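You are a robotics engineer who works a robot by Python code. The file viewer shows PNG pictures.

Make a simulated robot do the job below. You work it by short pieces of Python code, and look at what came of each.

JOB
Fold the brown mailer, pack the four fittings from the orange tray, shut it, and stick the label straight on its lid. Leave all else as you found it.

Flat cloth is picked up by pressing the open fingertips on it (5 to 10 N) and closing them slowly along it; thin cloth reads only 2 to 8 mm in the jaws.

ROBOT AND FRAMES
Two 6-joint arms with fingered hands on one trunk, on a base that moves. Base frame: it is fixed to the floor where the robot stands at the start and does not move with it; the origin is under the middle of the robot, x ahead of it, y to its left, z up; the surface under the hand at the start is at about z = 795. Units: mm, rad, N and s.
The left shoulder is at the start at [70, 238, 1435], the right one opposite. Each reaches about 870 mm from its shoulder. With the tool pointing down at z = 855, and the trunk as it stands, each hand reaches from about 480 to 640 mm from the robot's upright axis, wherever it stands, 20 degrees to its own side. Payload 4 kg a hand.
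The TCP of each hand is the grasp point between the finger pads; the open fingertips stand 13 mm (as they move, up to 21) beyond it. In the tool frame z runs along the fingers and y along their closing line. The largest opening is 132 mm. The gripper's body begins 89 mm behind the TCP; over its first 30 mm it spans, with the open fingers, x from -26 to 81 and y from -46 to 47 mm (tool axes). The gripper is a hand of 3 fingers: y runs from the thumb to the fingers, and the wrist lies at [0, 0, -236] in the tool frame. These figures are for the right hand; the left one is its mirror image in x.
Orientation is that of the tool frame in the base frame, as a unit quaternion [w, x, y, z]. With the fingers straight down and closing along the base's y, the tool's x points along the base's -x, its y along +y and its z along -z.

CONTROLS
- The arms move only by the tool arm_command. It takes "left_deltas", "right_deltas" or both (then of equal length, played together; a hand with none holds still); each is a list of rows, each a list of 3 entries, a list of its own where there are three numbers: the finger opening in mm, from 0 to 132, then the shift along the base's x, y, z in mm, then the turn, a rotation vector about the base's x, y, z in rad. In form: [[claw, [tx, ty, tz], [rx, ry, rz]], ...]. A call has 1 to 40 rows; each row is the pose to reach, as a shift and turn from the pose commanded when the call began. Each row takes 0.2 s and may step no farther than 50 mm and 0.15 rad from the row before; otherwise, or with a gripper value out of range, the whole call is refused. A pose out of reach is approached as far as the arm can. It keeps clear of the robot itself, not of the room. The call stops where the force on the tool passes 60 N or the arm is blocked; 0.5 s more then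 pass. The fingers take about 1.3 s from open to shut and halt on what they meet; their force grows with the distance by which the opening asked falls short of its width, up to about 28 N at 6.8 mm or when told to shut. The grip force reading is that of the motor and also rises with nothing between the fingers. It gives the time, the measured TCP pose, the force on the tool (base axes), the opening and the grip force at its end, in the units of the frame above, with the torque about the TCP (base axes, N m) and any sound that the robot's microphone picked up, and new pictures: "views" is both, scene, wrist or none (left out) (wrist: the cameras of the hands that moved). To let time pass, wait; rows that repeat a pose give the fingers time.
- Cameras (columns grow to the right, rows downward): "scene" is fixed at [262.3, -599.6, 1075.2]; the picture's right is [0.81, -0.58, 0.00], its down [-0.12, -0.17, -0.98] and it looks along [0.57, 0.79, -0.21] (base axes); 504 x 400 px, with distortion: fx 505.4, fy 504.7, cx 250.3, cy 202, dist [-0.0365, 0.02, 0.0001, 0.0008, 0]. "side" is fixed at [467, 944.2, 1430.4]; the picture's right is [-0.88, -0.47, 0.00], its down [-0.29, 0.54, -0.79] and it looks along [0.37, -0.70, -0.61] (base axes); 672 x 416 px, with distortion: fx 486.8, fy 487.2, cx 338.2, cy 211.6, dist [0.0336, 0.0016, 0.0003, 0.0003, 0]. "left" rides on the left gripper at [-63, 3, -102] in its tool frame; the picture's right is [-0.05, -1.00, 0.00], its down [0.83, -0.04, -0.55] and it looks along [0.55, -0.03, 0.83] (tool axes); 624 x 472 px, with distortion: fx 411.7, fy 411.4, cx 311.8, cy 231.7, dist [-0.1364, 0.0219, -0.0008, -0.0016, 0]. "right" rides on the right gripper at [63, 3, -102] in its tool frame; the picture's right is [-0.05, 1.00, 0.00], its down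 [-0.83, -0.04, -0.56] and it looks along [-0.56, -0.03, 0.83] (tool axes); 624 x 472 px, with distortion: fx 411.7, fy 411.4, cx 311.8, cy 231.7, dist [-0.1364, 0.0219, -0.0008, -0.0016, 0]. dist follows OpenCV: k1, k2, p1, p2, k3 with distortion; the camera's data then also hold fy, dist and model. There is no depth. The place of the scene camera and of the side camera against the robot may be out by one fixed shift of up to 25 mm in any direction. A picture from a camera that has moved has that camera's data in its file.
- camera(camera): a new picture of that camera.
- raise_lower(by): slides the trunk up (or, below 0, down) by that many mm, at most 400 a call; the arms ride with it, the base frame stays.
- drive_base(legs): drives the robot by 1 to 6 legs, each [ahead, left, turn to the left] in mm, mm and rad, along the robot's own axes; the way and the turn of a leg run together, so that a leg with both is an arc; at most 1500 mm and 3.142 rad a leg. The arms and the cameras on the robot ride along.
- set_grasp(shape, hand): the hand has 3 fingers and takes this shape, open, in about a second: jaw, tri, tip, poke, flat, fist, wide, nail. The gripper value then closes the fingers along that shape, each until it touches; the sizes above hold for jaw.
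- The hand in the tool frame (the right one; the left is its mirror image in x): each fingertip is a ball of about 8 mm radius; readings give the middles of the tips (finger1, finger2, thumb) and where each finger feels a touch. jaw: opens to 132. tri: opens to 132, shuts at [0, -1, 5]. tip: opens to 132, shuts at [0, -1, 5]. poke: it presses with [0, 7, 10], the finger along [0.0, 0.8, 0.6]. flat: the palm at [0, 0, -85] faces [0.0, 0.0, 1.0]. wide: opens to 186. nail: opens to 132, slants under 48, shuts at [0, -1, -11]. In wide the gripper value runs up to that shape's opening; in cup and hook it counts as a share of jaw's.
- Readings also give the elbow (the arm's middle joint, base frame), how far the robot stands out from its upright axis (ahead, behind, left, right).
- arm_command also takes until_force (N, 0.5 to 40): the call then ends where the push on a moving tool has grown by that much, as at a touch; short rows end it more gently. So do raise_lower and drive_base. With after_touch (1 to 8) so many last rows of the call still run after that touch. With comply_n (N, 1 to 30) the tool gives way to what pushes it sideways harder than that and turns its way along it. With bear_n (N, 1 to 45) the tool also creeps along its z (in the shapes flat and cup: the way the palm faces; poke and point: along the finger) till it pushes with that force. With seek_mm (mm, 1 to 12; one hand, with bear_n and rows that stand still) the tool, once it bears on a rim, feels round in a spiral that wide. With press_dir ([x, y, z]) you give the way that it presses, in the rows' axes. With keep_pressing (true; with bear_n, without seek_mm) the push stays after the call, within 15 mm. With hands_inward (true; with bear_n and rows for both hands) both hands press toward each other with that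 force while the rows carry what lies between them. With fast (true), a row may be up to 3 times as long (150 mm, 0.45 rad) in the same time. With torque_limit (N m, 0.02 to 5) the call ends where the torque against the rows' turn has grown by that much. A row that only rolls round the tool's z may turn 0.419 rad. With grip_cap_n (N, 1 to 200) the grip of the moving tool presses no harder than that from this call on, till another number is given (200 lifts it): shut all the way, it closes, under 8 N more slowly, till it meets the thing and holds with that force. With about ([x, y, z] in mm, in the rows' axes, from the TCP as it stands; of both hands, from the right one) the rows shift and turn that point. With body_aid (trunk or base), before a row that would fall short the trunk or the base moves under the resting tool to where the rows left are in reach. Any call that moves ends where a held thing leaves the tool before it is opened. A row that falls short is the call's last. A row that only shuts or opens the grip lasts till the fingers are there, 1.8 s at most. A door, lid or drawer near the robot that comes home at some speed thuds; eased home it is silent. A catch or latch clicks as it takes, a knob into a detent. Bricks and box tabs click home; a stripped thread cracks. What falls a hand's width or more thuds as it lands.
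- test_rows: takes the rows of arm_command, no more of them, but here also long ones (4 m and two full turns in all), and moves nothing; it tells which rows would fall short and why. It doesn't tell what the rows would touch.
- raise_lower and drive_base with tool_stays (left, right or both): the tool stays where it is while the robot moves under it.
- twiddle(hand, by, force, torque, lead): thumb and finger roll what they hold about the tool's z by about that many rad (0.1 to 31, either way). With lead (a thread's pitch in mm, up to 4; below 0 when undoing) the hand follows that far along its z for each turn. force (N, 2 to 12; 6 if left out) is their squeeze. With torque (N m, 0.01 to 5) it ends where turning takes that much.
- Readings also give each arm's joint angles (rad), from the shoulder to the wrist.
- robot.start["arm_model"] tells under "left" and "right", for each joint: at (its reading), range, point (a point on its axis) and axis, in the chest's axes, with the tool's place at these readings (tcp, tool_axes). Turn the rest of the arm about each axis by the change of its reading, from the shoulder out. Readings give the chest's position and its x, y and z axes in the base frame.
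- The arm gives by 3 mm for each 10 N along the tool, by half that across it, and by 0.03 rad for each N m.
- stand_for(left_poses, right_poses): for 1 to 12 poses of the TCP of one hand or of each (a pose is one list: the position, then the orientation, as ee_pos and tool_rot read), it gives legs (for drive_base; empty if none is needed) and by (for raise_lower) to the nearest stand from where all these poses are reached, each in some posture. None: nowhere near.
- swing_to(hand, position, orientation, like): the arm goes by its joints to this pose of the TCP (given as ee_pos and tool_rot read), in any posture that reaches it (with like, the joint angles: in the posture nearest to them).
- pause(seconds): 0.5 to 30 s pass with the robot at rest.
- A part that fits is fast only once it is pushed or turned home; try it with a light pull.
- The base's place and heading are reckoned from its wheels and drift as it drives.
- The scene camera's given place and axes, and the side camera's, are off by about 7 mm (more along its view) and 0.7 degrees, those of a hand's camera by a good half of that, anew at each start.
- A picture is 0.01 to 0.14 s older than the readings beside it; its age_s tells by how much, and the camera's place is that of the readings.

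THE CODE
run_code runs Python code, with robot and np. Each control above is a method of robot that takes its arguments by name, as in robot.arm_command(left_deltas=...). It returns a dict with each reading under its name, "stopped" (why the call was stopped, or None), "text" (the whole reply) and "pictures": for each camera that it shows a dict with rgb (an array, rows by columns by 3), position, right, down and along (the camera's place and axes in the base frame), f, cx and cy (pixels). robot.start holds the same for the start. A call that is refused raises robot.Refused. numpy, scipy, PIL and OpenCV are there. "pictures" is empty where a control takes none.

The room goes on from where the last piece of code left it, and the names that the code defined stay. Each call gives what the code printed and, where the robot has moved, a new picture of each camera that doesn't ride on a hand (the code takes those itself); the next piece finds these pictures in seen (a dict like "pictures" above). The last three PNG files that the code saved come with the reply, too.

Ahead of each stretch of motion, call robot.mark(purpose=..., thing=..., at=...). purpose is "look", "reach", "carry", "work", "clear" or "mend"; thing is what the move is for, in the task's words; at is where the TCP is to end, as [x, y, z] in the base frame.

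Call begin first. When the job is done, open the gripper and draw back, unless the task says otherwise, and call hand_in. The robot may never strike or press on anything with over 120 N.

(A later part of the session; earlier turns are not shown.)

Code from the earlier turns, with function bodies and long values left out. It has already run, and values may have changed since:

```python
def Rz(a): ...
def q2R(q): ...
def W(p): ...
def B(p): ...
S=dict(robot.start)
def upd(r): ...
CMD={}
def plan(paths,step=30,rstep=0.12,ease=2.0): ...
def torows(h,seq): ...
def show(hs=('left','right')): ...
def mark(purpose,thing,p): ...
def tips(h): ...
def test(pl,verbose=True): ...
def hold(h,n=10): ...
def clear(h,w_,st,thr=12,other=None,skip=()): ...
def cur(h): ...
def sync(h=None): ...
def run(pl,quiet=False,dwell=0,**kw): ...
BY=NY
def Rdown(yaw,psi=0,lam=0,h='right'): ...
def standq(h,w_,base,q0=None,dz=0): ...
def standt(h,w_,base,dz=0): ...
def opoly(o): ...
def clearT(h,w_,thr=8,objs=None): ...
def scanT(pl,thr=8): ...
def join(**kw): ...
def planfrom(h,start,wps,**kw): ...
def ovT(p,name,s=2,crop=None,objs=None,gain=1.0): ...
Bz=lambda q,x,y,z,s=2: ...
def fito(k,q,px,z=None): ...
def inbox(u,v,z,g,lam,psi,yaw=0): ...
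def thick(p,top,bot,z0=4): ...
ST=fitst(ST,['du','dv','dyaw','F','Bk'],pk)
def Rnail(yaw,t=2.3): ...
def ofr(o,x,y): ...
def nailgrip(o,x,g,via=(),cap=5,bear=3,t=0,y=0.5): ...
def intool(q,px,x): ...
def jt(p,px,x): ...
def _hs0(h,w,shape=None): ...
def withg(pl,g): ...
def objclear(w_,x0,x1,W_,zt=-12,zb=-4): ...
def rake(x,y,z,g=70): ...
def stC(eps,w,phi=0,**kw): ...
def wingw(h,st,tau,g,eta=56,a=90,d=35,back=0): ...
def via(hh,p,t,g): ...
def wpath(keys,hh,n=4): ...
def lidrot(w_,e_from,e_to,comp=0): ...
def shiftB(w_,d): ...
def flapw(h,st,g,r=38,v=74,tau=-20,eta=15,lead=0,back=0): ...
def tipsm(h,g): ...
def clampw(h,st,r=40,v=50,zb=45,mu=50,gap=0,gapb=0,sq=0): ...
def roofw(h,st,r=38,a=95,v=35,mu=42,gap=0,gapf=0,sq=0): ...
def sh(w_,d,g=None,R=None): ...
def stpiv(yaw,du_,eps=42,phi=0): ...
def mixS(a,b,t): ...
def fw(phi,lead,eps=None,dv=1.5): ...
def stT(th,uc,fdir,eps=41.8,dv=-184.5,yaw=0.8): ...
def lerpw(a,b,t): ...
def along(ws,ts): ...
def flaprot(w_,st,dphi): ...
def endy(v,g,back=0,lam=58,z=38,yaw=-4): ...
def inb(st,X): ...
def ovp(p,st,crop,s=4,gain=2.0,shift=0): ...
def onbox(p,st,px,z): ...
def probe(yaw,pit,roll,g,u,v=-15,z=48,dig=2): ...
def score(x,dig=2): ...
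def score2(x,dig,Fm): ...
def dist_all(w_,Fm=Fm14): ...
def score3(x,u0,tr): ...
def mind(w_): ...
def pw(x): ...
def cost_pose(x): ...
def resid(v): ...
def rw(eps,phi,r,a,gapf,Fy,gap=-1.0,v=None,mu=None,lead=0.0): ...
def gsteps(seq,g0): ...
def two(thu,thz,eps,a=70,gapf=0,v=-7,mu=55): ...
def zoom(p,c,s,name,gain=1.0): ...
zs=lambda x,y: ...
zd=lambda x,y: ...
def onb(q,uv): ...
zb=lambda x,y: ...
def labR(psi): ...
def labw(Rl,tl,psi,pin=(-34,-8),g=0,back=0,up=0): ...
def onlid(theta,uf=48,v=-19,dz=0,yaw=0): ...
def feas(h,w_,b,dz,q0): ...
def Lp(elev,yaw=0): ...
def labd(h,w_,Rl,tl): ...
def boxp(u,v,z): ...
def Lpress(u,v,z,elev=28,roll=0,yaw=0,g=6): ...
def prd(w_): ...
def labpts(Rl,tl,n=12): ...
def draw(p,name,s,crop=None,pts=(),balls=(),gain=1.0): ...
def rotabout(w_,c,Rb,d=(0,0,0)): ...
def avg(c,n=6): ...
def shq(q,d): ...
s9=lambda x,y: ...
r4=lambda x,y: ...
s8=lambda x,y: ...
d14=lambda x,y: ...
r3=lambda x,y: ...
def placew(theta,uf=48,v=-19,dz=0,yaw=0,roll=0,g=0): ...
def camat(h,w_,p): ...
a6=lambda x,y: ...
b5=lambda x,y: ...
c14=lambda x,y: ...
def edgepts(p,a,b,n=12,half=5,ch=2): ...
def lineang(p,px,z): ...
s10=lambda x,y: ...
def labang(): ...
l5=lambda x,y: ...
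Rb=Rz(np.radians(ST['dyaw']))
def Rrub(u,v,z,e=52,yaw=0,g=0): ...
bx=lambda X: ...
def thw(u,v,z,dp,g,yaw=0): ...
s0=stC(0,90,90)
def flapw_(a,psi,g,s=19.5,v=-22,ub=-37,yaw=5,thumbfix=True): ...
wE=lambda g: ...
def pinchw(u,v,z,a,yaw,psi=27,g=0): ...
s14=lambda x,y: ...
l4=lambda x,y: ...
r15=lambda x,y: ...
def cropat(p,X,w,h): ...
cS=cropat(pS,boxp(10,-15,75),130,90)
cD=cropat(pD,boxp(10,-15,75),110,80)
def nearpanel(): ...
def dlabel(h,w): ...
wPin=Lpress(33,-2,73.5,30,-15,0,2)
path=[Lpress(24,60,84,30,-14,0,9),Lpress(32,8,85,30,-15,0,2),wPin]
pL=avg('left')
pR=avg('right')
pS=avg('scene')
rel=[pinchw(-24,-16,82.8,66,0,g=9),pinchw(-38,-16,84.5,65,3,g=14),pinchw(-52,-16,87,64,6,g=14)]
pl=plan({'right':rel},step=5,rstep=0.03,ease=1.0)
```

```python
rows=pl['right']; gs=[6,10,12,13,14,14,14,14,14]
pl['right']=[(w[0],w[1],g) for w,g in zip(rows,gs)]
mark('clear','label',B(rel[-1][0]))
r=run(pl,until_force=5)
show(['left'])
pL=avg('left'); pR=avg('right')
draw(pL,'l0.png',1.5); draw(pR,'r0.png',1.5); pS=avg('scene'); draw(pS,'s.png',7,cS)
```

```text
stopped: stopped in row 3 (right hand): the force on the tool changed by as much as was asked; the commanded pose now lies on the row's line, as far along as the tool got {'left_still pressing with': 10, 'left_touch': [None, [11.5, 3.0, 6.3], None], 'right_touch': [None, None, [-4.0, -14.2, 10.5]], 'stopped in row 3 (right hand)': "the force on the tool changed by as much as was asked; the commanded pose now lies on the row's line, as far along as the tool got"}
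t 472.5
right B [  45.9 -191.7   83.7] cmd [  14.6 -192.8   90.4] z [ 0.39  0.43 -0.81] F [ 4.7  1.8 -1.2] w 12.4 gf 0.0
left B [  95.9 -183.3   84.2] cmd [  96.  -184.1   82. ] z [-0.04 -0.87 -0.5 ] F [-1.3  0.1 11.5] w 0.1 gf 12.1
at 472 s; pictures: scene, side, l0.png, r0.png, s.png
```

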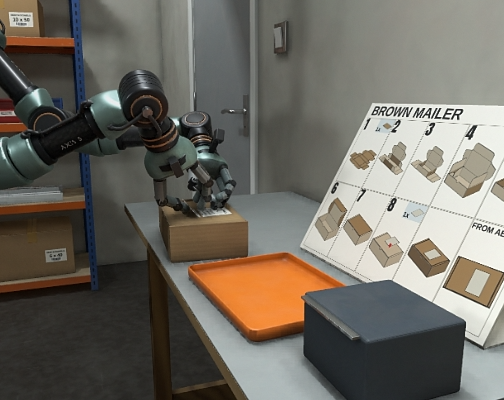

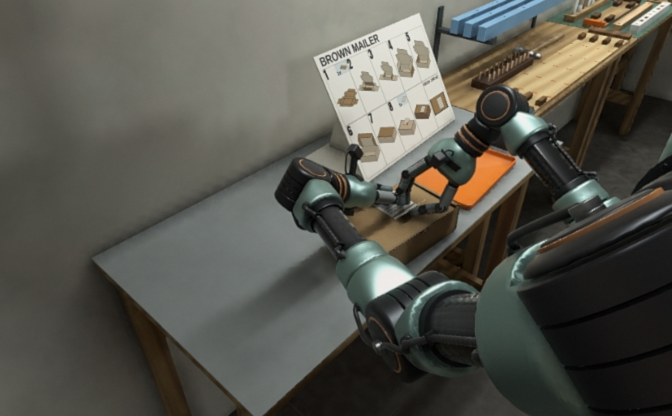

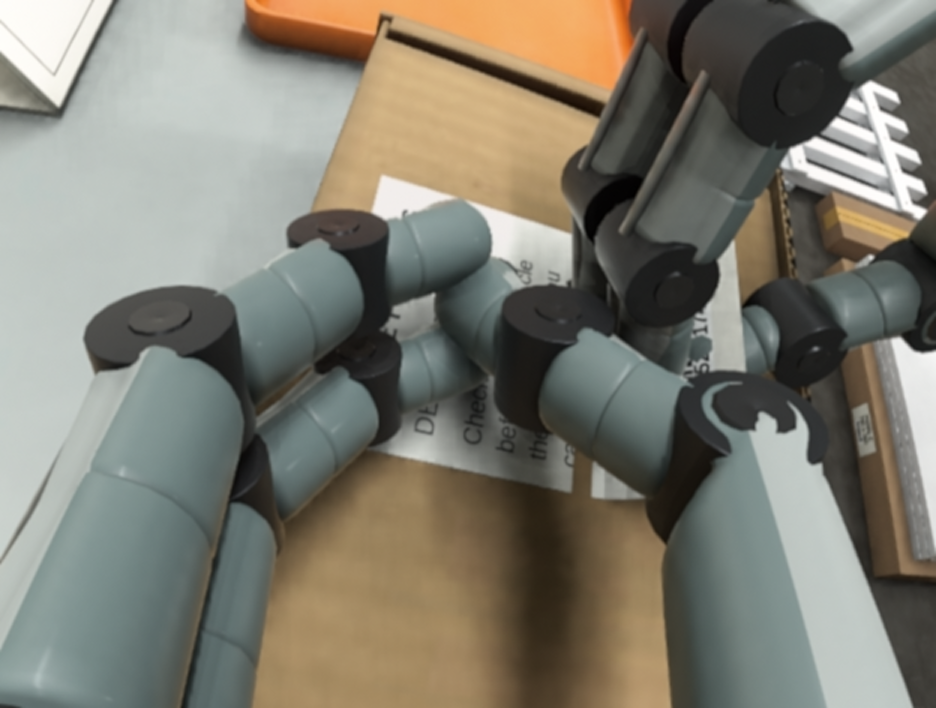

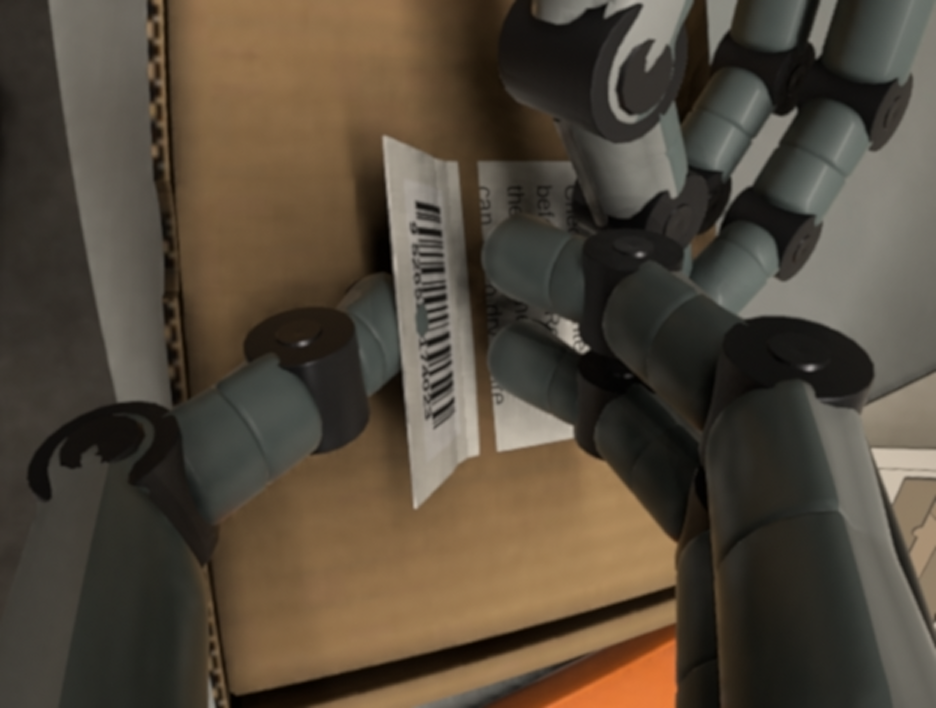

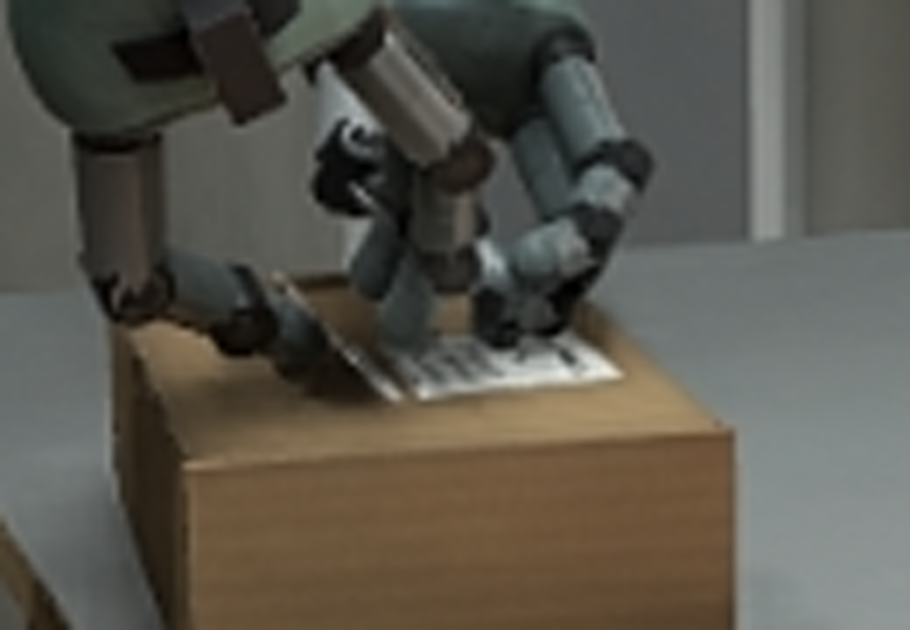

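```python
print('R tips',[bx(t).round(1) for t in tips('right')]); print(S['right_fingertips'],S['right_touch'])
print('L tips',[bx(t).round(1) for t in tips('left')]); print(S['left_fingertips'])
Rr=q2R(S['right_tool_rot']); print('touch',bx(B(np.array(S['right_ee_pos'])+Rr@np.array(S['right_touch'][2]))).round(1))
print('cmd',bx(B(CMD['right'][0])).round(1),CMD['right'][2],'meas',bx(B(np.array(S['right_ee_pos']))).round(1))
print(S['right_contact_force'],S['right_moment'])
print('hinge',lineang(pL,edgepts(pL,r15(372,45),r15(316,195),12,3),65))
print('far',lineang(pL,edgepts(pL,r15(381,181),r15(373,207),6,2.5),64.7))
draw(pS,'s.png',14,(160,190,225,230),gain=1.5); draw(pR,'r.png',5,(200,70,380,350),gain=1.4)
pD=avg('side'); draw(pD,'d.png',10,cD,gain=1.5)
```

```text
R tips [array([-10. ,  -2.8,  90.1]), array([ -5.1, -24.2,  79.5]), array([-34.9, -14.2,  75.6])]
[[11.9, 13.7, 5.1], [-12.4, 14.0, 5.8], [0.1, -14.9, 2.6]] [None, None, [-4.0, -14.2, 10.5]]
L tips [array([ 33.4, -14. ,  91.9]), array([24.2, -1.2, 73. ]), array([23.5, -7.1, 83.7])]
[[-12.4, 2.9, 4.1], [11.9, 0.0, 2.4], [0.4, -3.9, 2.2]]
touch [-30.6 -14.3  67.7]
cmd [-23.1 -16.1  84.3] 14 meas [-22.2 -15.6  83.7]
[5.0, 0.4, -1.2] [0.01, 0.0, -0.03]
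hinge (array([ 64.3, -61.4]), np.float64(-0.53), np.float64(0.06))
far (array([ 51.5, -40.8]), np.float64(1.53), np.float64(0.01))
at 472 s; pictures: s.png, r.png, d.png
```

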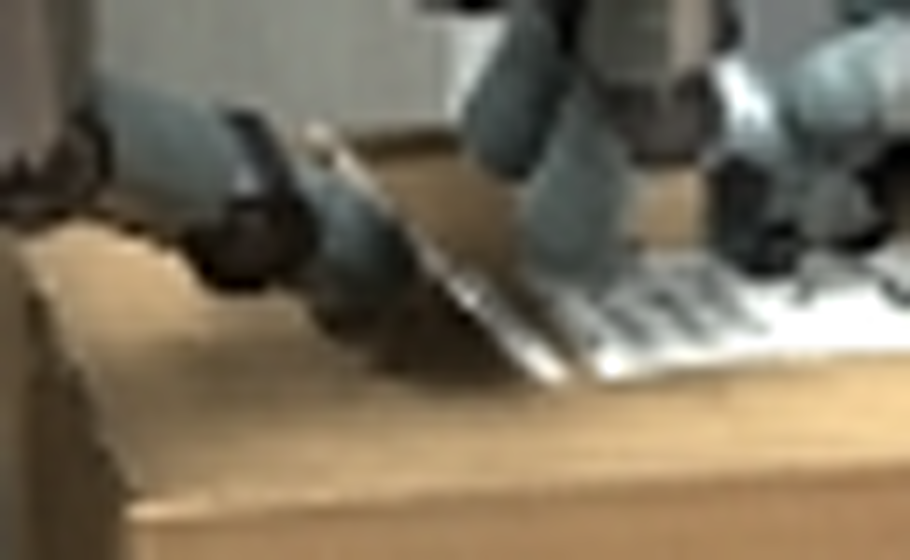

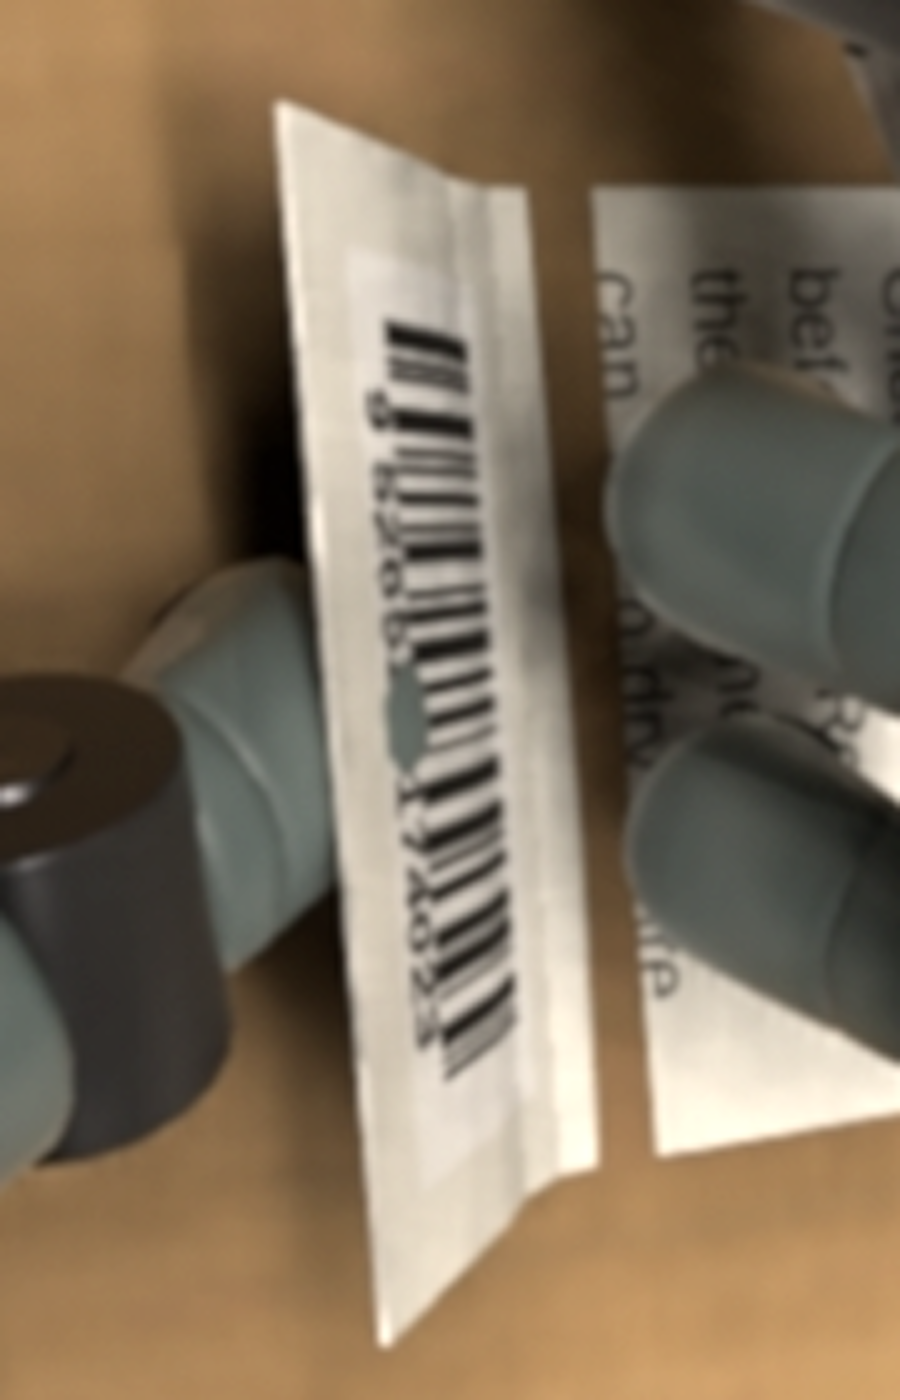

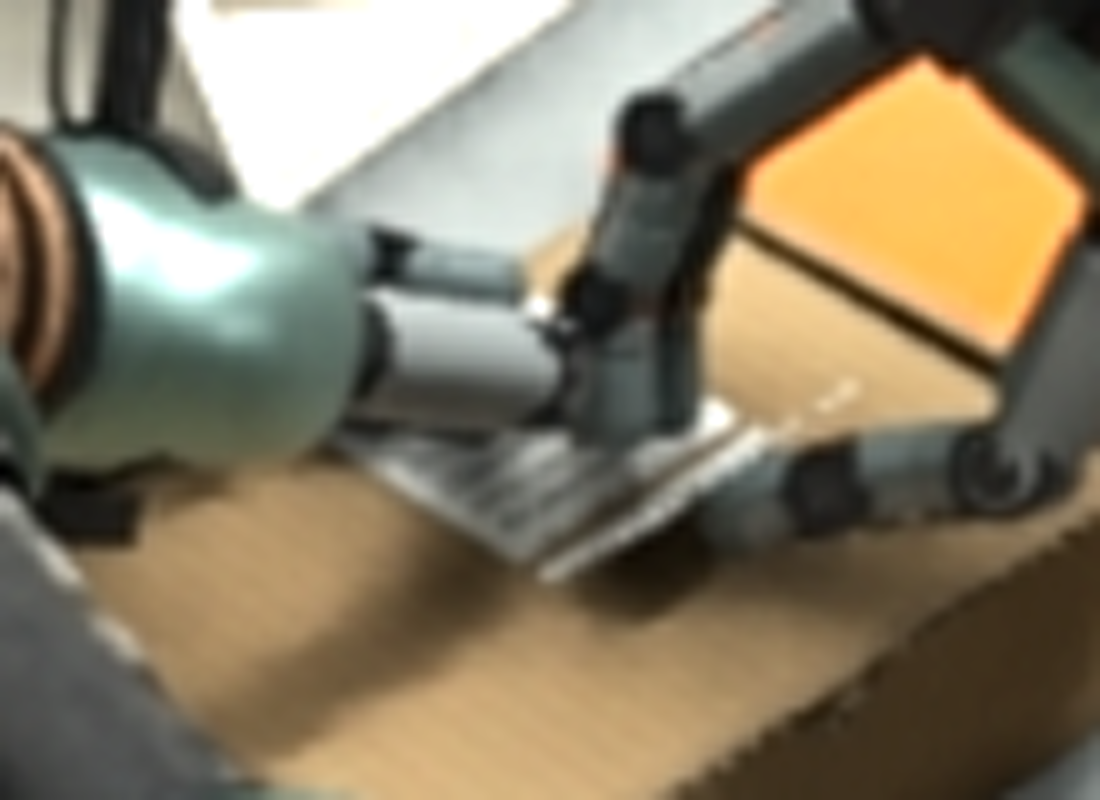

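```python
mark('work','label',B(CMD['left'][0]))
r=hold('left',15)
p0,R0,g0=CMD['right']
def dB(du,dv,dz): return np.array(boxp(du,dv,dz))-np.array(boxp(0,0,0))
def dW(du,dv,dz): return W(boxp(du,dv,dz))-W(boxp(0,0,0))
rows=[(p0+dW(-2.5*k,0,1.5*k),R0,14) for k in range(1,6)]
pl={'right':rows}; print(test(pl))
mark('clear','label',B(rows[-1][0]))
r=run(pl,until_force=4.5)
show(['left']); print('R tips',[bx(t).round(1) for t in tips('right')])
pL=avg('left'); pR=avg('right')
draw(pL,'l0.png',1.5); draw(pR,'r0.png',1.5); pS=avg('scene'); draw(pS,'s.png',7,cS,gain=1.3)
```

```text
{'left_mean force': [-0.53, -0.14, 12.71], 'left_still pressing with': 15, 'left_touch': [None, [11.3, 2.7, 6.1], None], 'right_mean force': [1.29, -0.74, -0.36], 'right_touch': [None, None, [1.0, -8.2, 1.7]]} None
left B [  95.7 -183.3   84.1] cmd [  95.6 -183.8   81.9] z [-0.04 -0.87 -0.5 ] F [ 0.9 -1.1 12.1] w 0.1 gf 12.1
True
stopped: stopped in row 3 (right hand): the force on the tool changed by as much as was asked; the commanded pose now lies on the row's line, as far along as the tool got {'left_still pressing with': 15, 'left_touch': [None, [12.1, 3.3, 6.3], None], 'right_touch': [None, None, [0.0, -7.8, 2.2]], 'stopped in row 3 (right hand)': "the force on the tool changed by as much as was asked; the commanded pose now lies on the row's line, as far along as the tool got"}
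t 474.6
right B [  43.  -193.7   86.6] cmd [  32.5 -191.7   91.8] z [ 0.38  0.44 -0.81] F [-1.8  0.6  2.1] w 13.5 gf 0.1
left B [  95.9 -183.4   83.9] cmd [  95.9 -184.1   81.4] z [-0.05 -0.87 -0.5 ] F [-0.7 -0.6 13.7] w 0.1 gf 11.9
R tips [array([-11.2,  -4.4,  94.4]), array([ -8.2, -26.7,  84.2]), array([-38.1, -15.2,  75.5])]
at 475 s; pictures: scene, side, l0.png, r0.png, s.png
```

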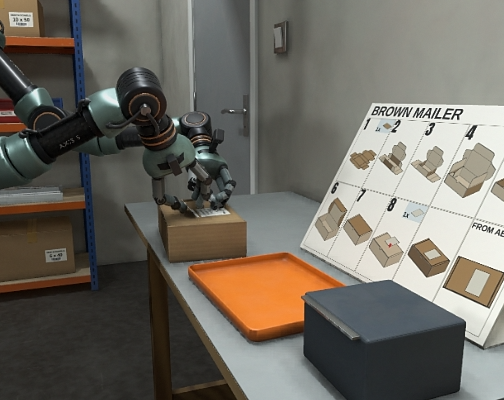

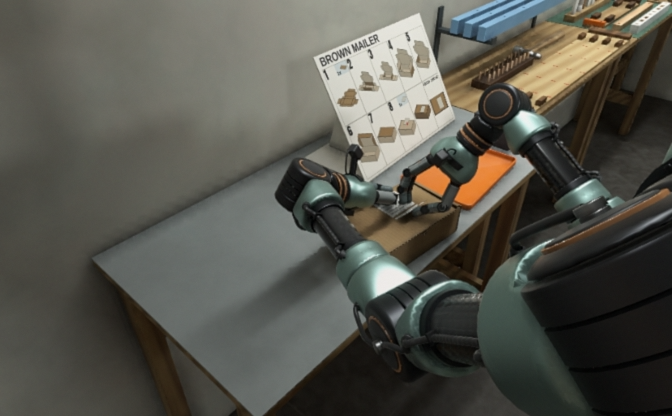

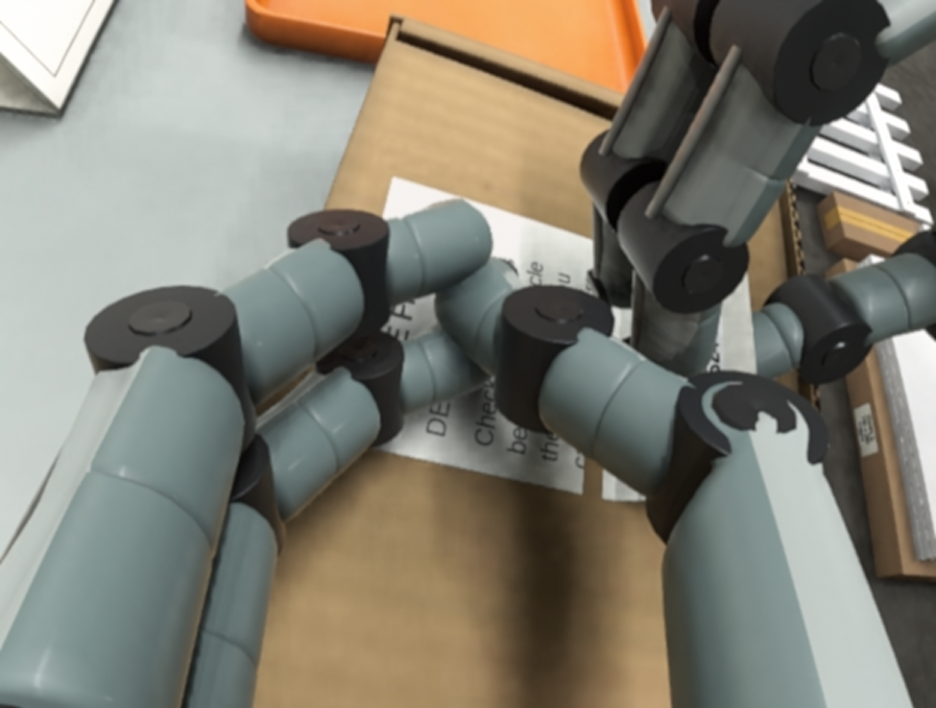

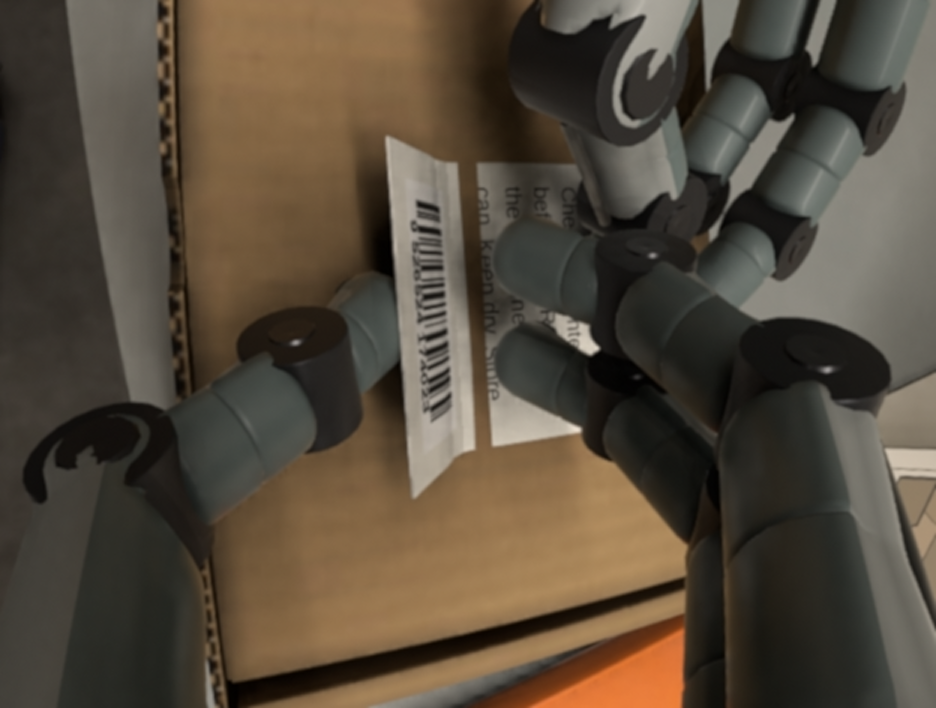

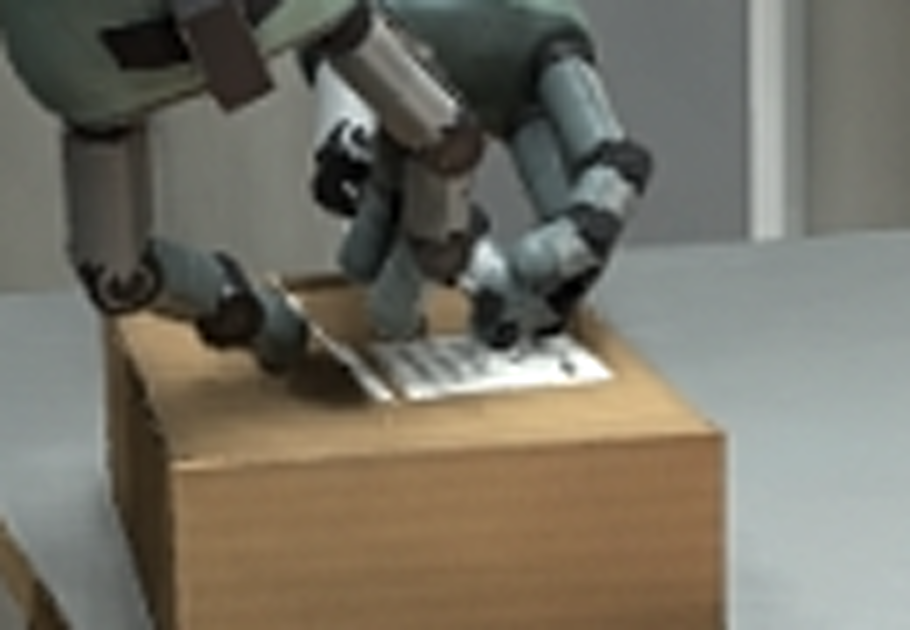

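```python
def farL(p):
    # label's far-right corner and lid's hinge as seen by the left camera
    g=np.asarray(p['rgb']).astype(float)[...,2]
    ys=np.arange(40,120,8); pts=[]
    for y in ys:
        row=np.asarray(p['rgb']).astype(float)[y]; d=row[:,0]-row[:,2]
        x0=int(264-(y-25)*0.37); seg=d[x0-16:x0+14]; gr=np.gradient(seg); i=gr.argmax(); j=slice(max(i-2,0),i+3)
        pts.append((x0-16+np.arange(30)[j]@gr[j]/gr[j].sum(),y))
    return lineang(p,np.array(pts),65)
print('before',farL(pL))
mark('mend','label',B(CMD['left'][0]))
r=hold('left',22)
def probe(d,R=None,g=None):
    p0,R0,g0=CMD['right']; w=(p0+dW(*d),R0 if R is None else R,g0 if g is None else g)
    r=upd(robot.arm_command(right_deltas=torows('right',[w]*3))); CMD['right']=list(w)
    f=Rb.T@Rz(BY).T@np.array(r.get('right_mean force',r['right_contact_force'])) ; fl=Rb.T@Rz(BY).T@np.array(r['left_contact_force'])
    p=avg('left',2); h=farL(p)
    print('R F',f.round(1),'L F',fl.round(1),'thumb',bx(tips('right')[2]).round(1),r['right_touch'][2],'hinge',h[0][0],h[1],r['stopped'])
    return f,h[0][0]
h0=farL(avg('left',2))[0][0]
mark('mend','label',B(CMD['right'][0]+dW(-7,0,4)))
for k in range(4):
    f,h=probe((-1.8,0,1.0))
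    if np.linalg.norm(f)>11 or h<h0-2: break
sync()
pL=avg('left'); pR=avg('right')
draw(pL,'l0.png',1.5); draw(pR,'r0.png',1.5); pS=avg('scene'); draw(pS,'s.png',7,cS,gain=1.3)
```

```text
before (array([ 61.4, -64.6]), np.float64(1.91), np.float64(0.89))
{'left_mean force': [-0.05, -0.35, 17.51], 'left_still pressing with': 22, 'left_touch': [None, [13.2, 2.3, 6.6], None], 'right_mean force': [-0.41, -0.28, 0.27]} None
left B [  95.8 -183.4   84.1] cmd [  95.6 -184.8   80.3] z [-0.04 -0.87 -0.49] F [ 0.6  0.3 20.2] w 0.1 gf 11.7
Traceback (most recent call last):
  File "code366", line 24, in <module>
    f,h=probe((-1.8,0,1.0))
        ~~~~~^^^^^^^^^^^^^^
  File "code366", line 19, in probe
    print('R F',f.round(1),'L F',fl.round(1),'thumb',bx(tips('right')[2]).round(1),r['right_touch'][2],'hinge',h[0][0],h[1],r['stopped'])
                                                                                   ~^^^^^^^^^^^^^^^
KeyError: 'right_touch'
at 476 s; pictures: scene, side
```

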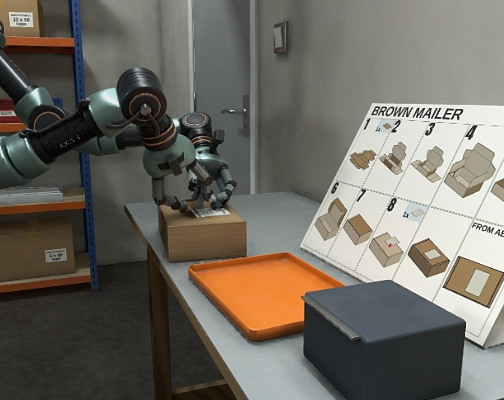

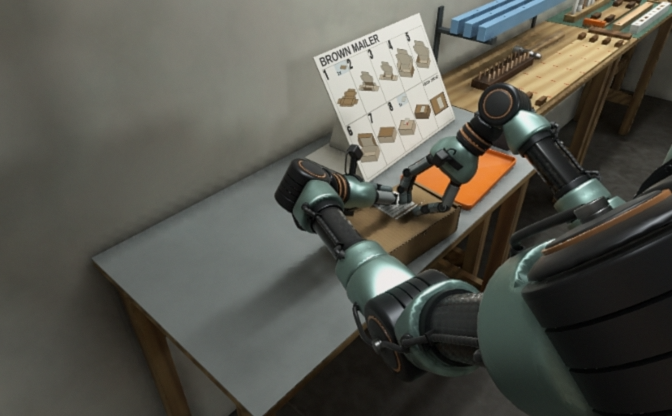

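```python
print(S['right_contact_force'],S['right_mean force'],S['left_contact_force'],S['right_fingertips'])
print('thumb',bx(tips('right')[2]).round(1),'cmd',bx(B(CMD['right'][0])).round(1),'meas',bx(B(np.array(S['right_ee_pos']))).round(1))
pL=avg('left'); pR=avg('right'); print(farL(pL))
draw(pR,'r.png',5,(200,70,380,350),gain=1.4); pS=avg('scene'); draw(pS,'s.png',14,(160,190,225,230),gain=1.5); draw(pL,'l.png',4,(380,130,560,350))
```

```text
[-0.6, -0.6, 0.4] [0.16, 0.11, -0.26] [0.9, 0.3, 21.5] [[12.5, 15.7, 4.7], [-12.1, 14.3, 4.0], [-0.2, -15.8, 3.8]]
thumb [-37.9 -16.5  76.9] cmd [-26.4 -17.6  87. ] meas [-24.9 -18.   86.5]
(array([ 62.1, -64.1]), np.float64(1.41), np.float64(0.77))
at 476 s; pictures: r.png, s.png, l.png
```

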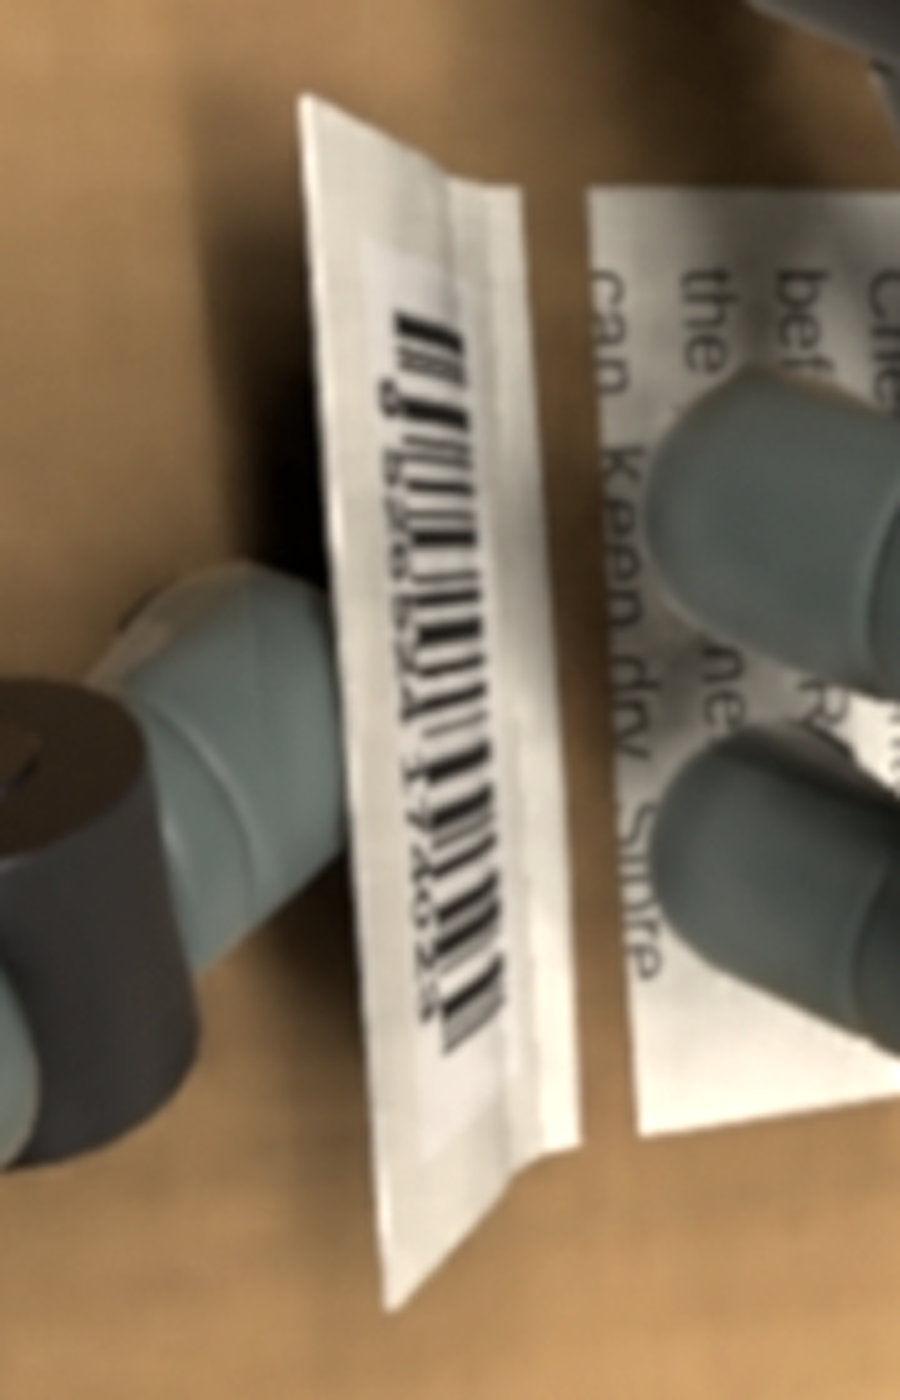

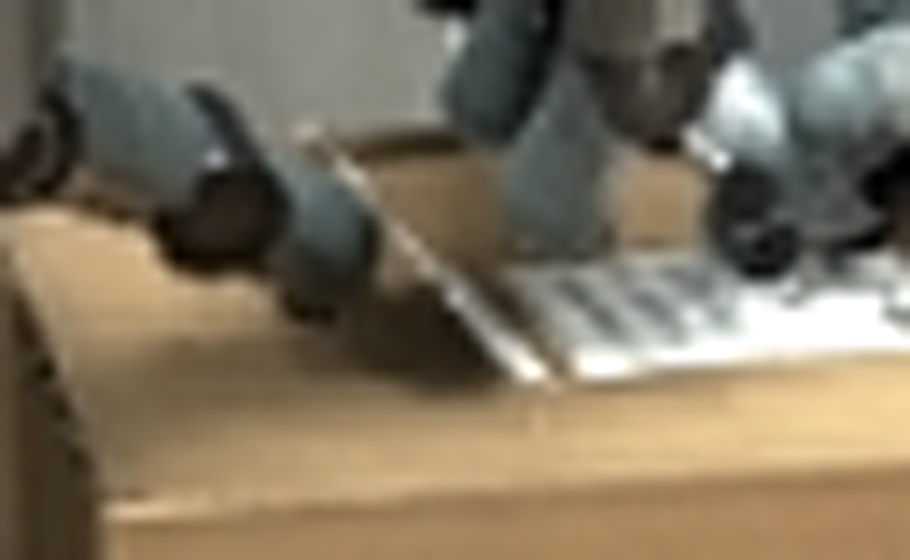

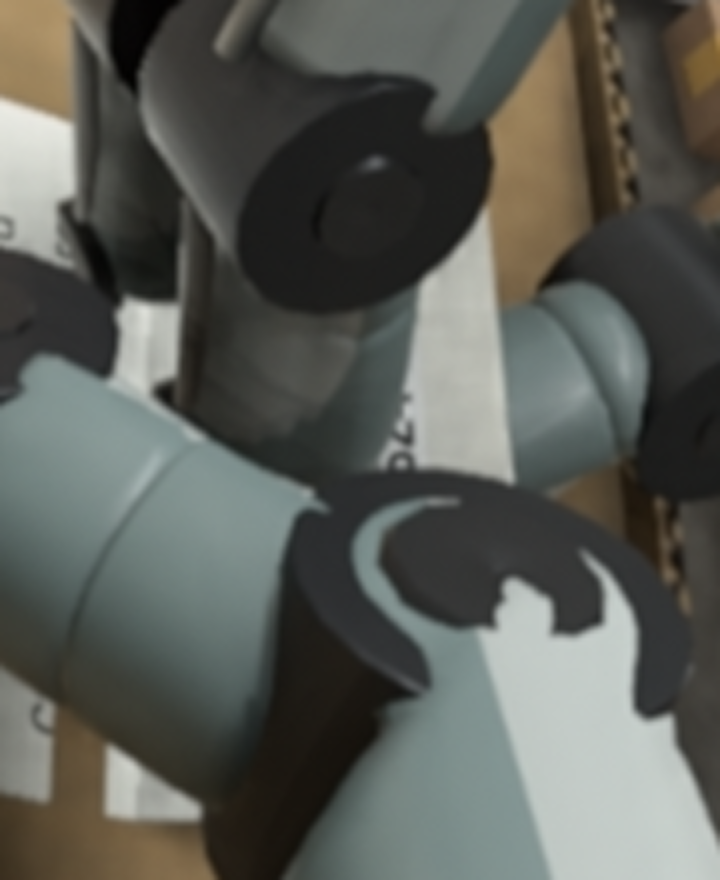

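```python
def probe(d,R=None,g=None):
    p0,R0,g0=CMD['right']; w=(p0+dW(*d),R0 if R is None else R,g0 if g is None else g)
    r=upd(robot.arm_command(right_deltas=torows('right',[w]*3))); CMD['right']=list(w)
    f=Rb.T@Rz(BY).T@np.array(r.get('right_mean force',r['right_contact_force'])) ; fl=Rb.T@Rz(BY).T@np.array(r['left_contact_force'])
    p=avg('left',2); h=farL(p)
    print('R F',f.round(1),'L F',fl.round(1),'thumb',bx(tips('right')[2]).round(1),r.get('right_touch'),'hinge',h[0][0],h[1],r['stopped'])
    return f,h[0][0]
mark('mend','label',B(CMD['right'][0]+dW(-3,0,1)))
f,h=probe((-3,0,1.0))
pL=avg('left'); pR=avg('right')
draw(pR,'r.png',5,(200,70,380,350),gain=1.4); pS=avg('scene'); draw(pS,'s.png',14,(160,190,225,230),gain=1.5)
```

```text
R F [0.2 0.1 0.3] L F [-0.2 -0.7 21.3] thumb [-41.7 -14.5  77.1] None hinge 62.0 1.45 None
at 477 s; pictures: scene, side, r.png, s.png
```

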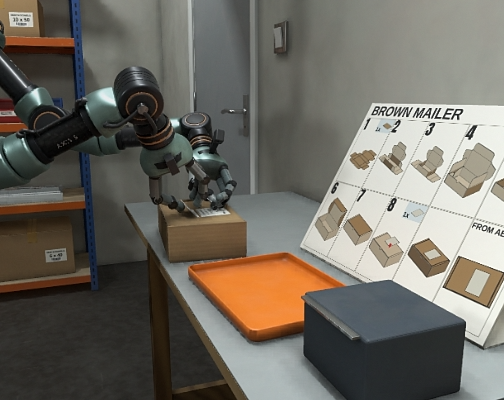

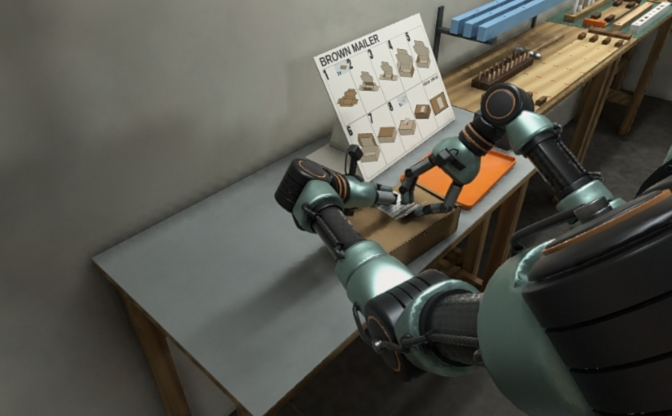

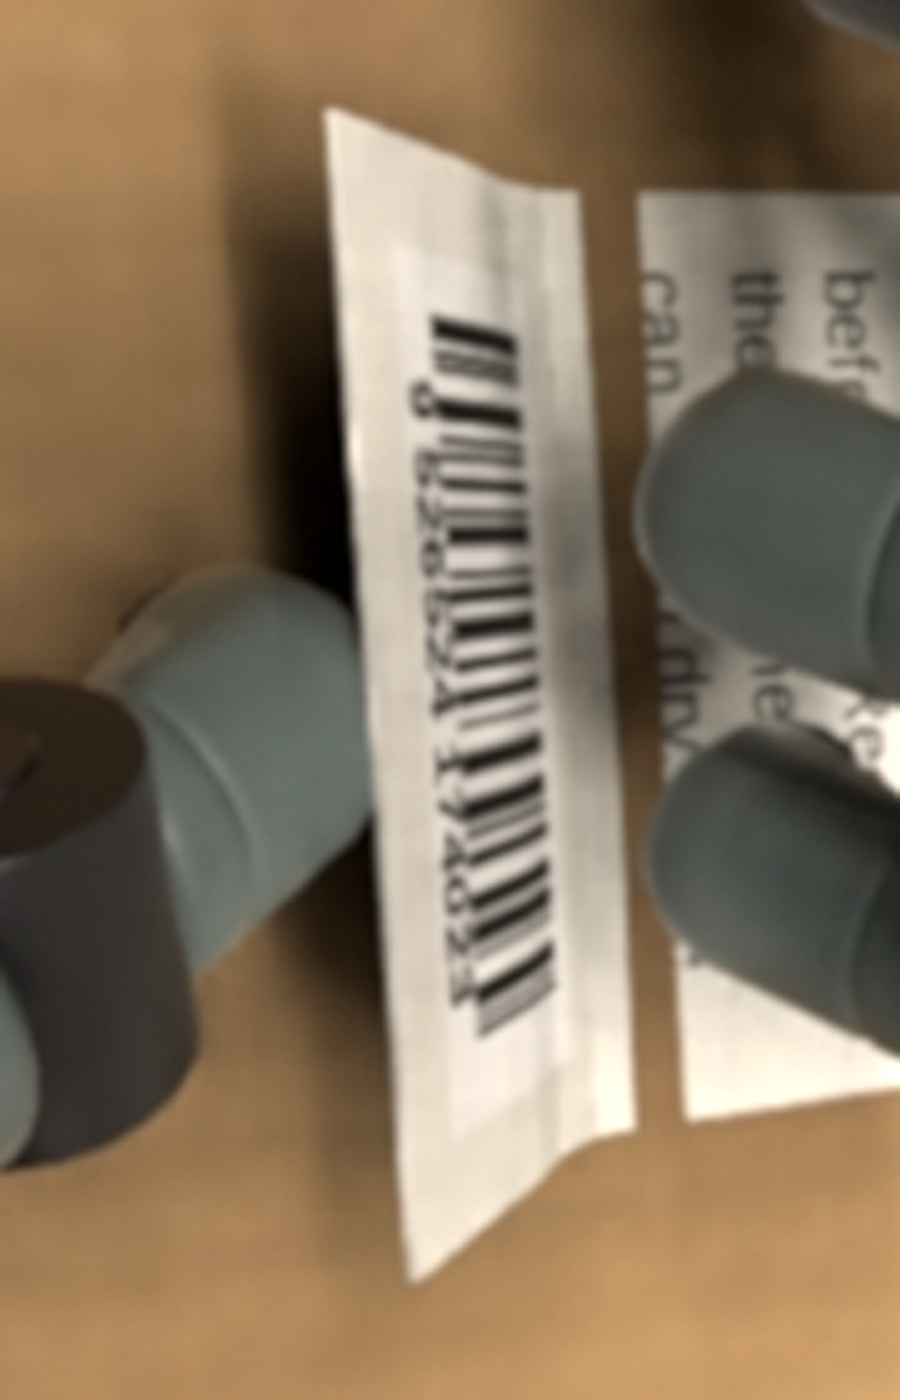

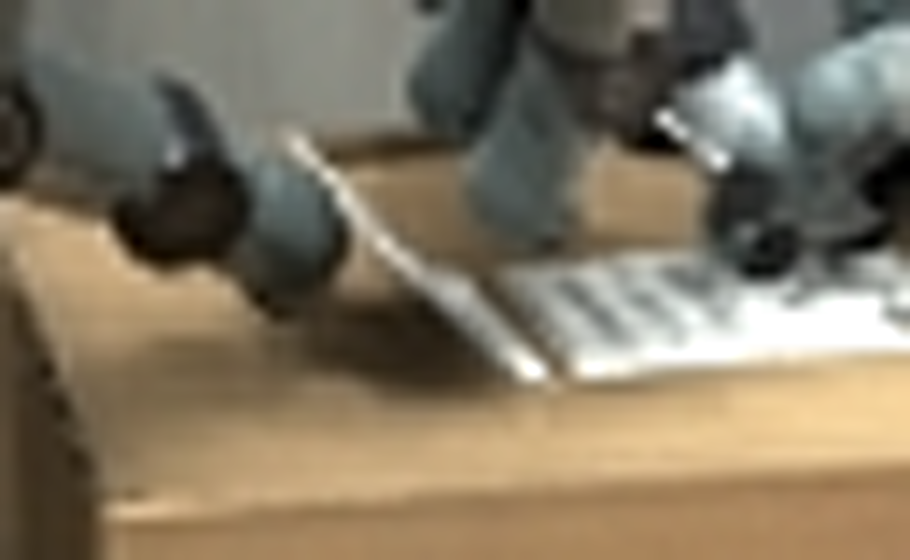

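```python
ST['du']-=5.3*np.cos(np.radians(ST['dyaw'])); ST['dv']-=5.3*np.sin(np.radians(ST['dyaw']))
s0=stC(0,90,90)
print('thumb',bx(tips('right')[2]).round(1))
p0,R0,g0=CMD['right']
wOut=(p0+dW(-20,0,3),Rz(np.radians(5))@R0,14)
pl=plan({'right':[wOut]},step=5,rstep=0.03,ease=0.5); print(len(pl['right']),test(pl),clear('right',wOut,s0,thr=7,other=cur('left')))
mark('clear','label',B(wOut[0]))
r=run(pl,until_force=3)
pL=avg('left'); pR=avg('right')
draw(pL,'l0.png',1.5); draw(pR,'r0.png',1.5); pS=avg('scene'); draw(pS,'s.png',7,cS,gain=1.3)
```

```text
thumb [-36.4 -14.5  77.1]
5 True {}
stopped: None {'left_still pressing with': 22, 'left_touch': [None, [13.1, 2.8, 6.9], None]}
t 478.9
right B [  19.9 -191.5   91.7] cmd [  18.6 -192.5   91. ] z [ 0.34  0.47 -0.81] F [0.2 0.2 0. ] w 16.0 gf 0.1
at 479 s; pictures: scene, side, l0.png, r0.png, s.png
```

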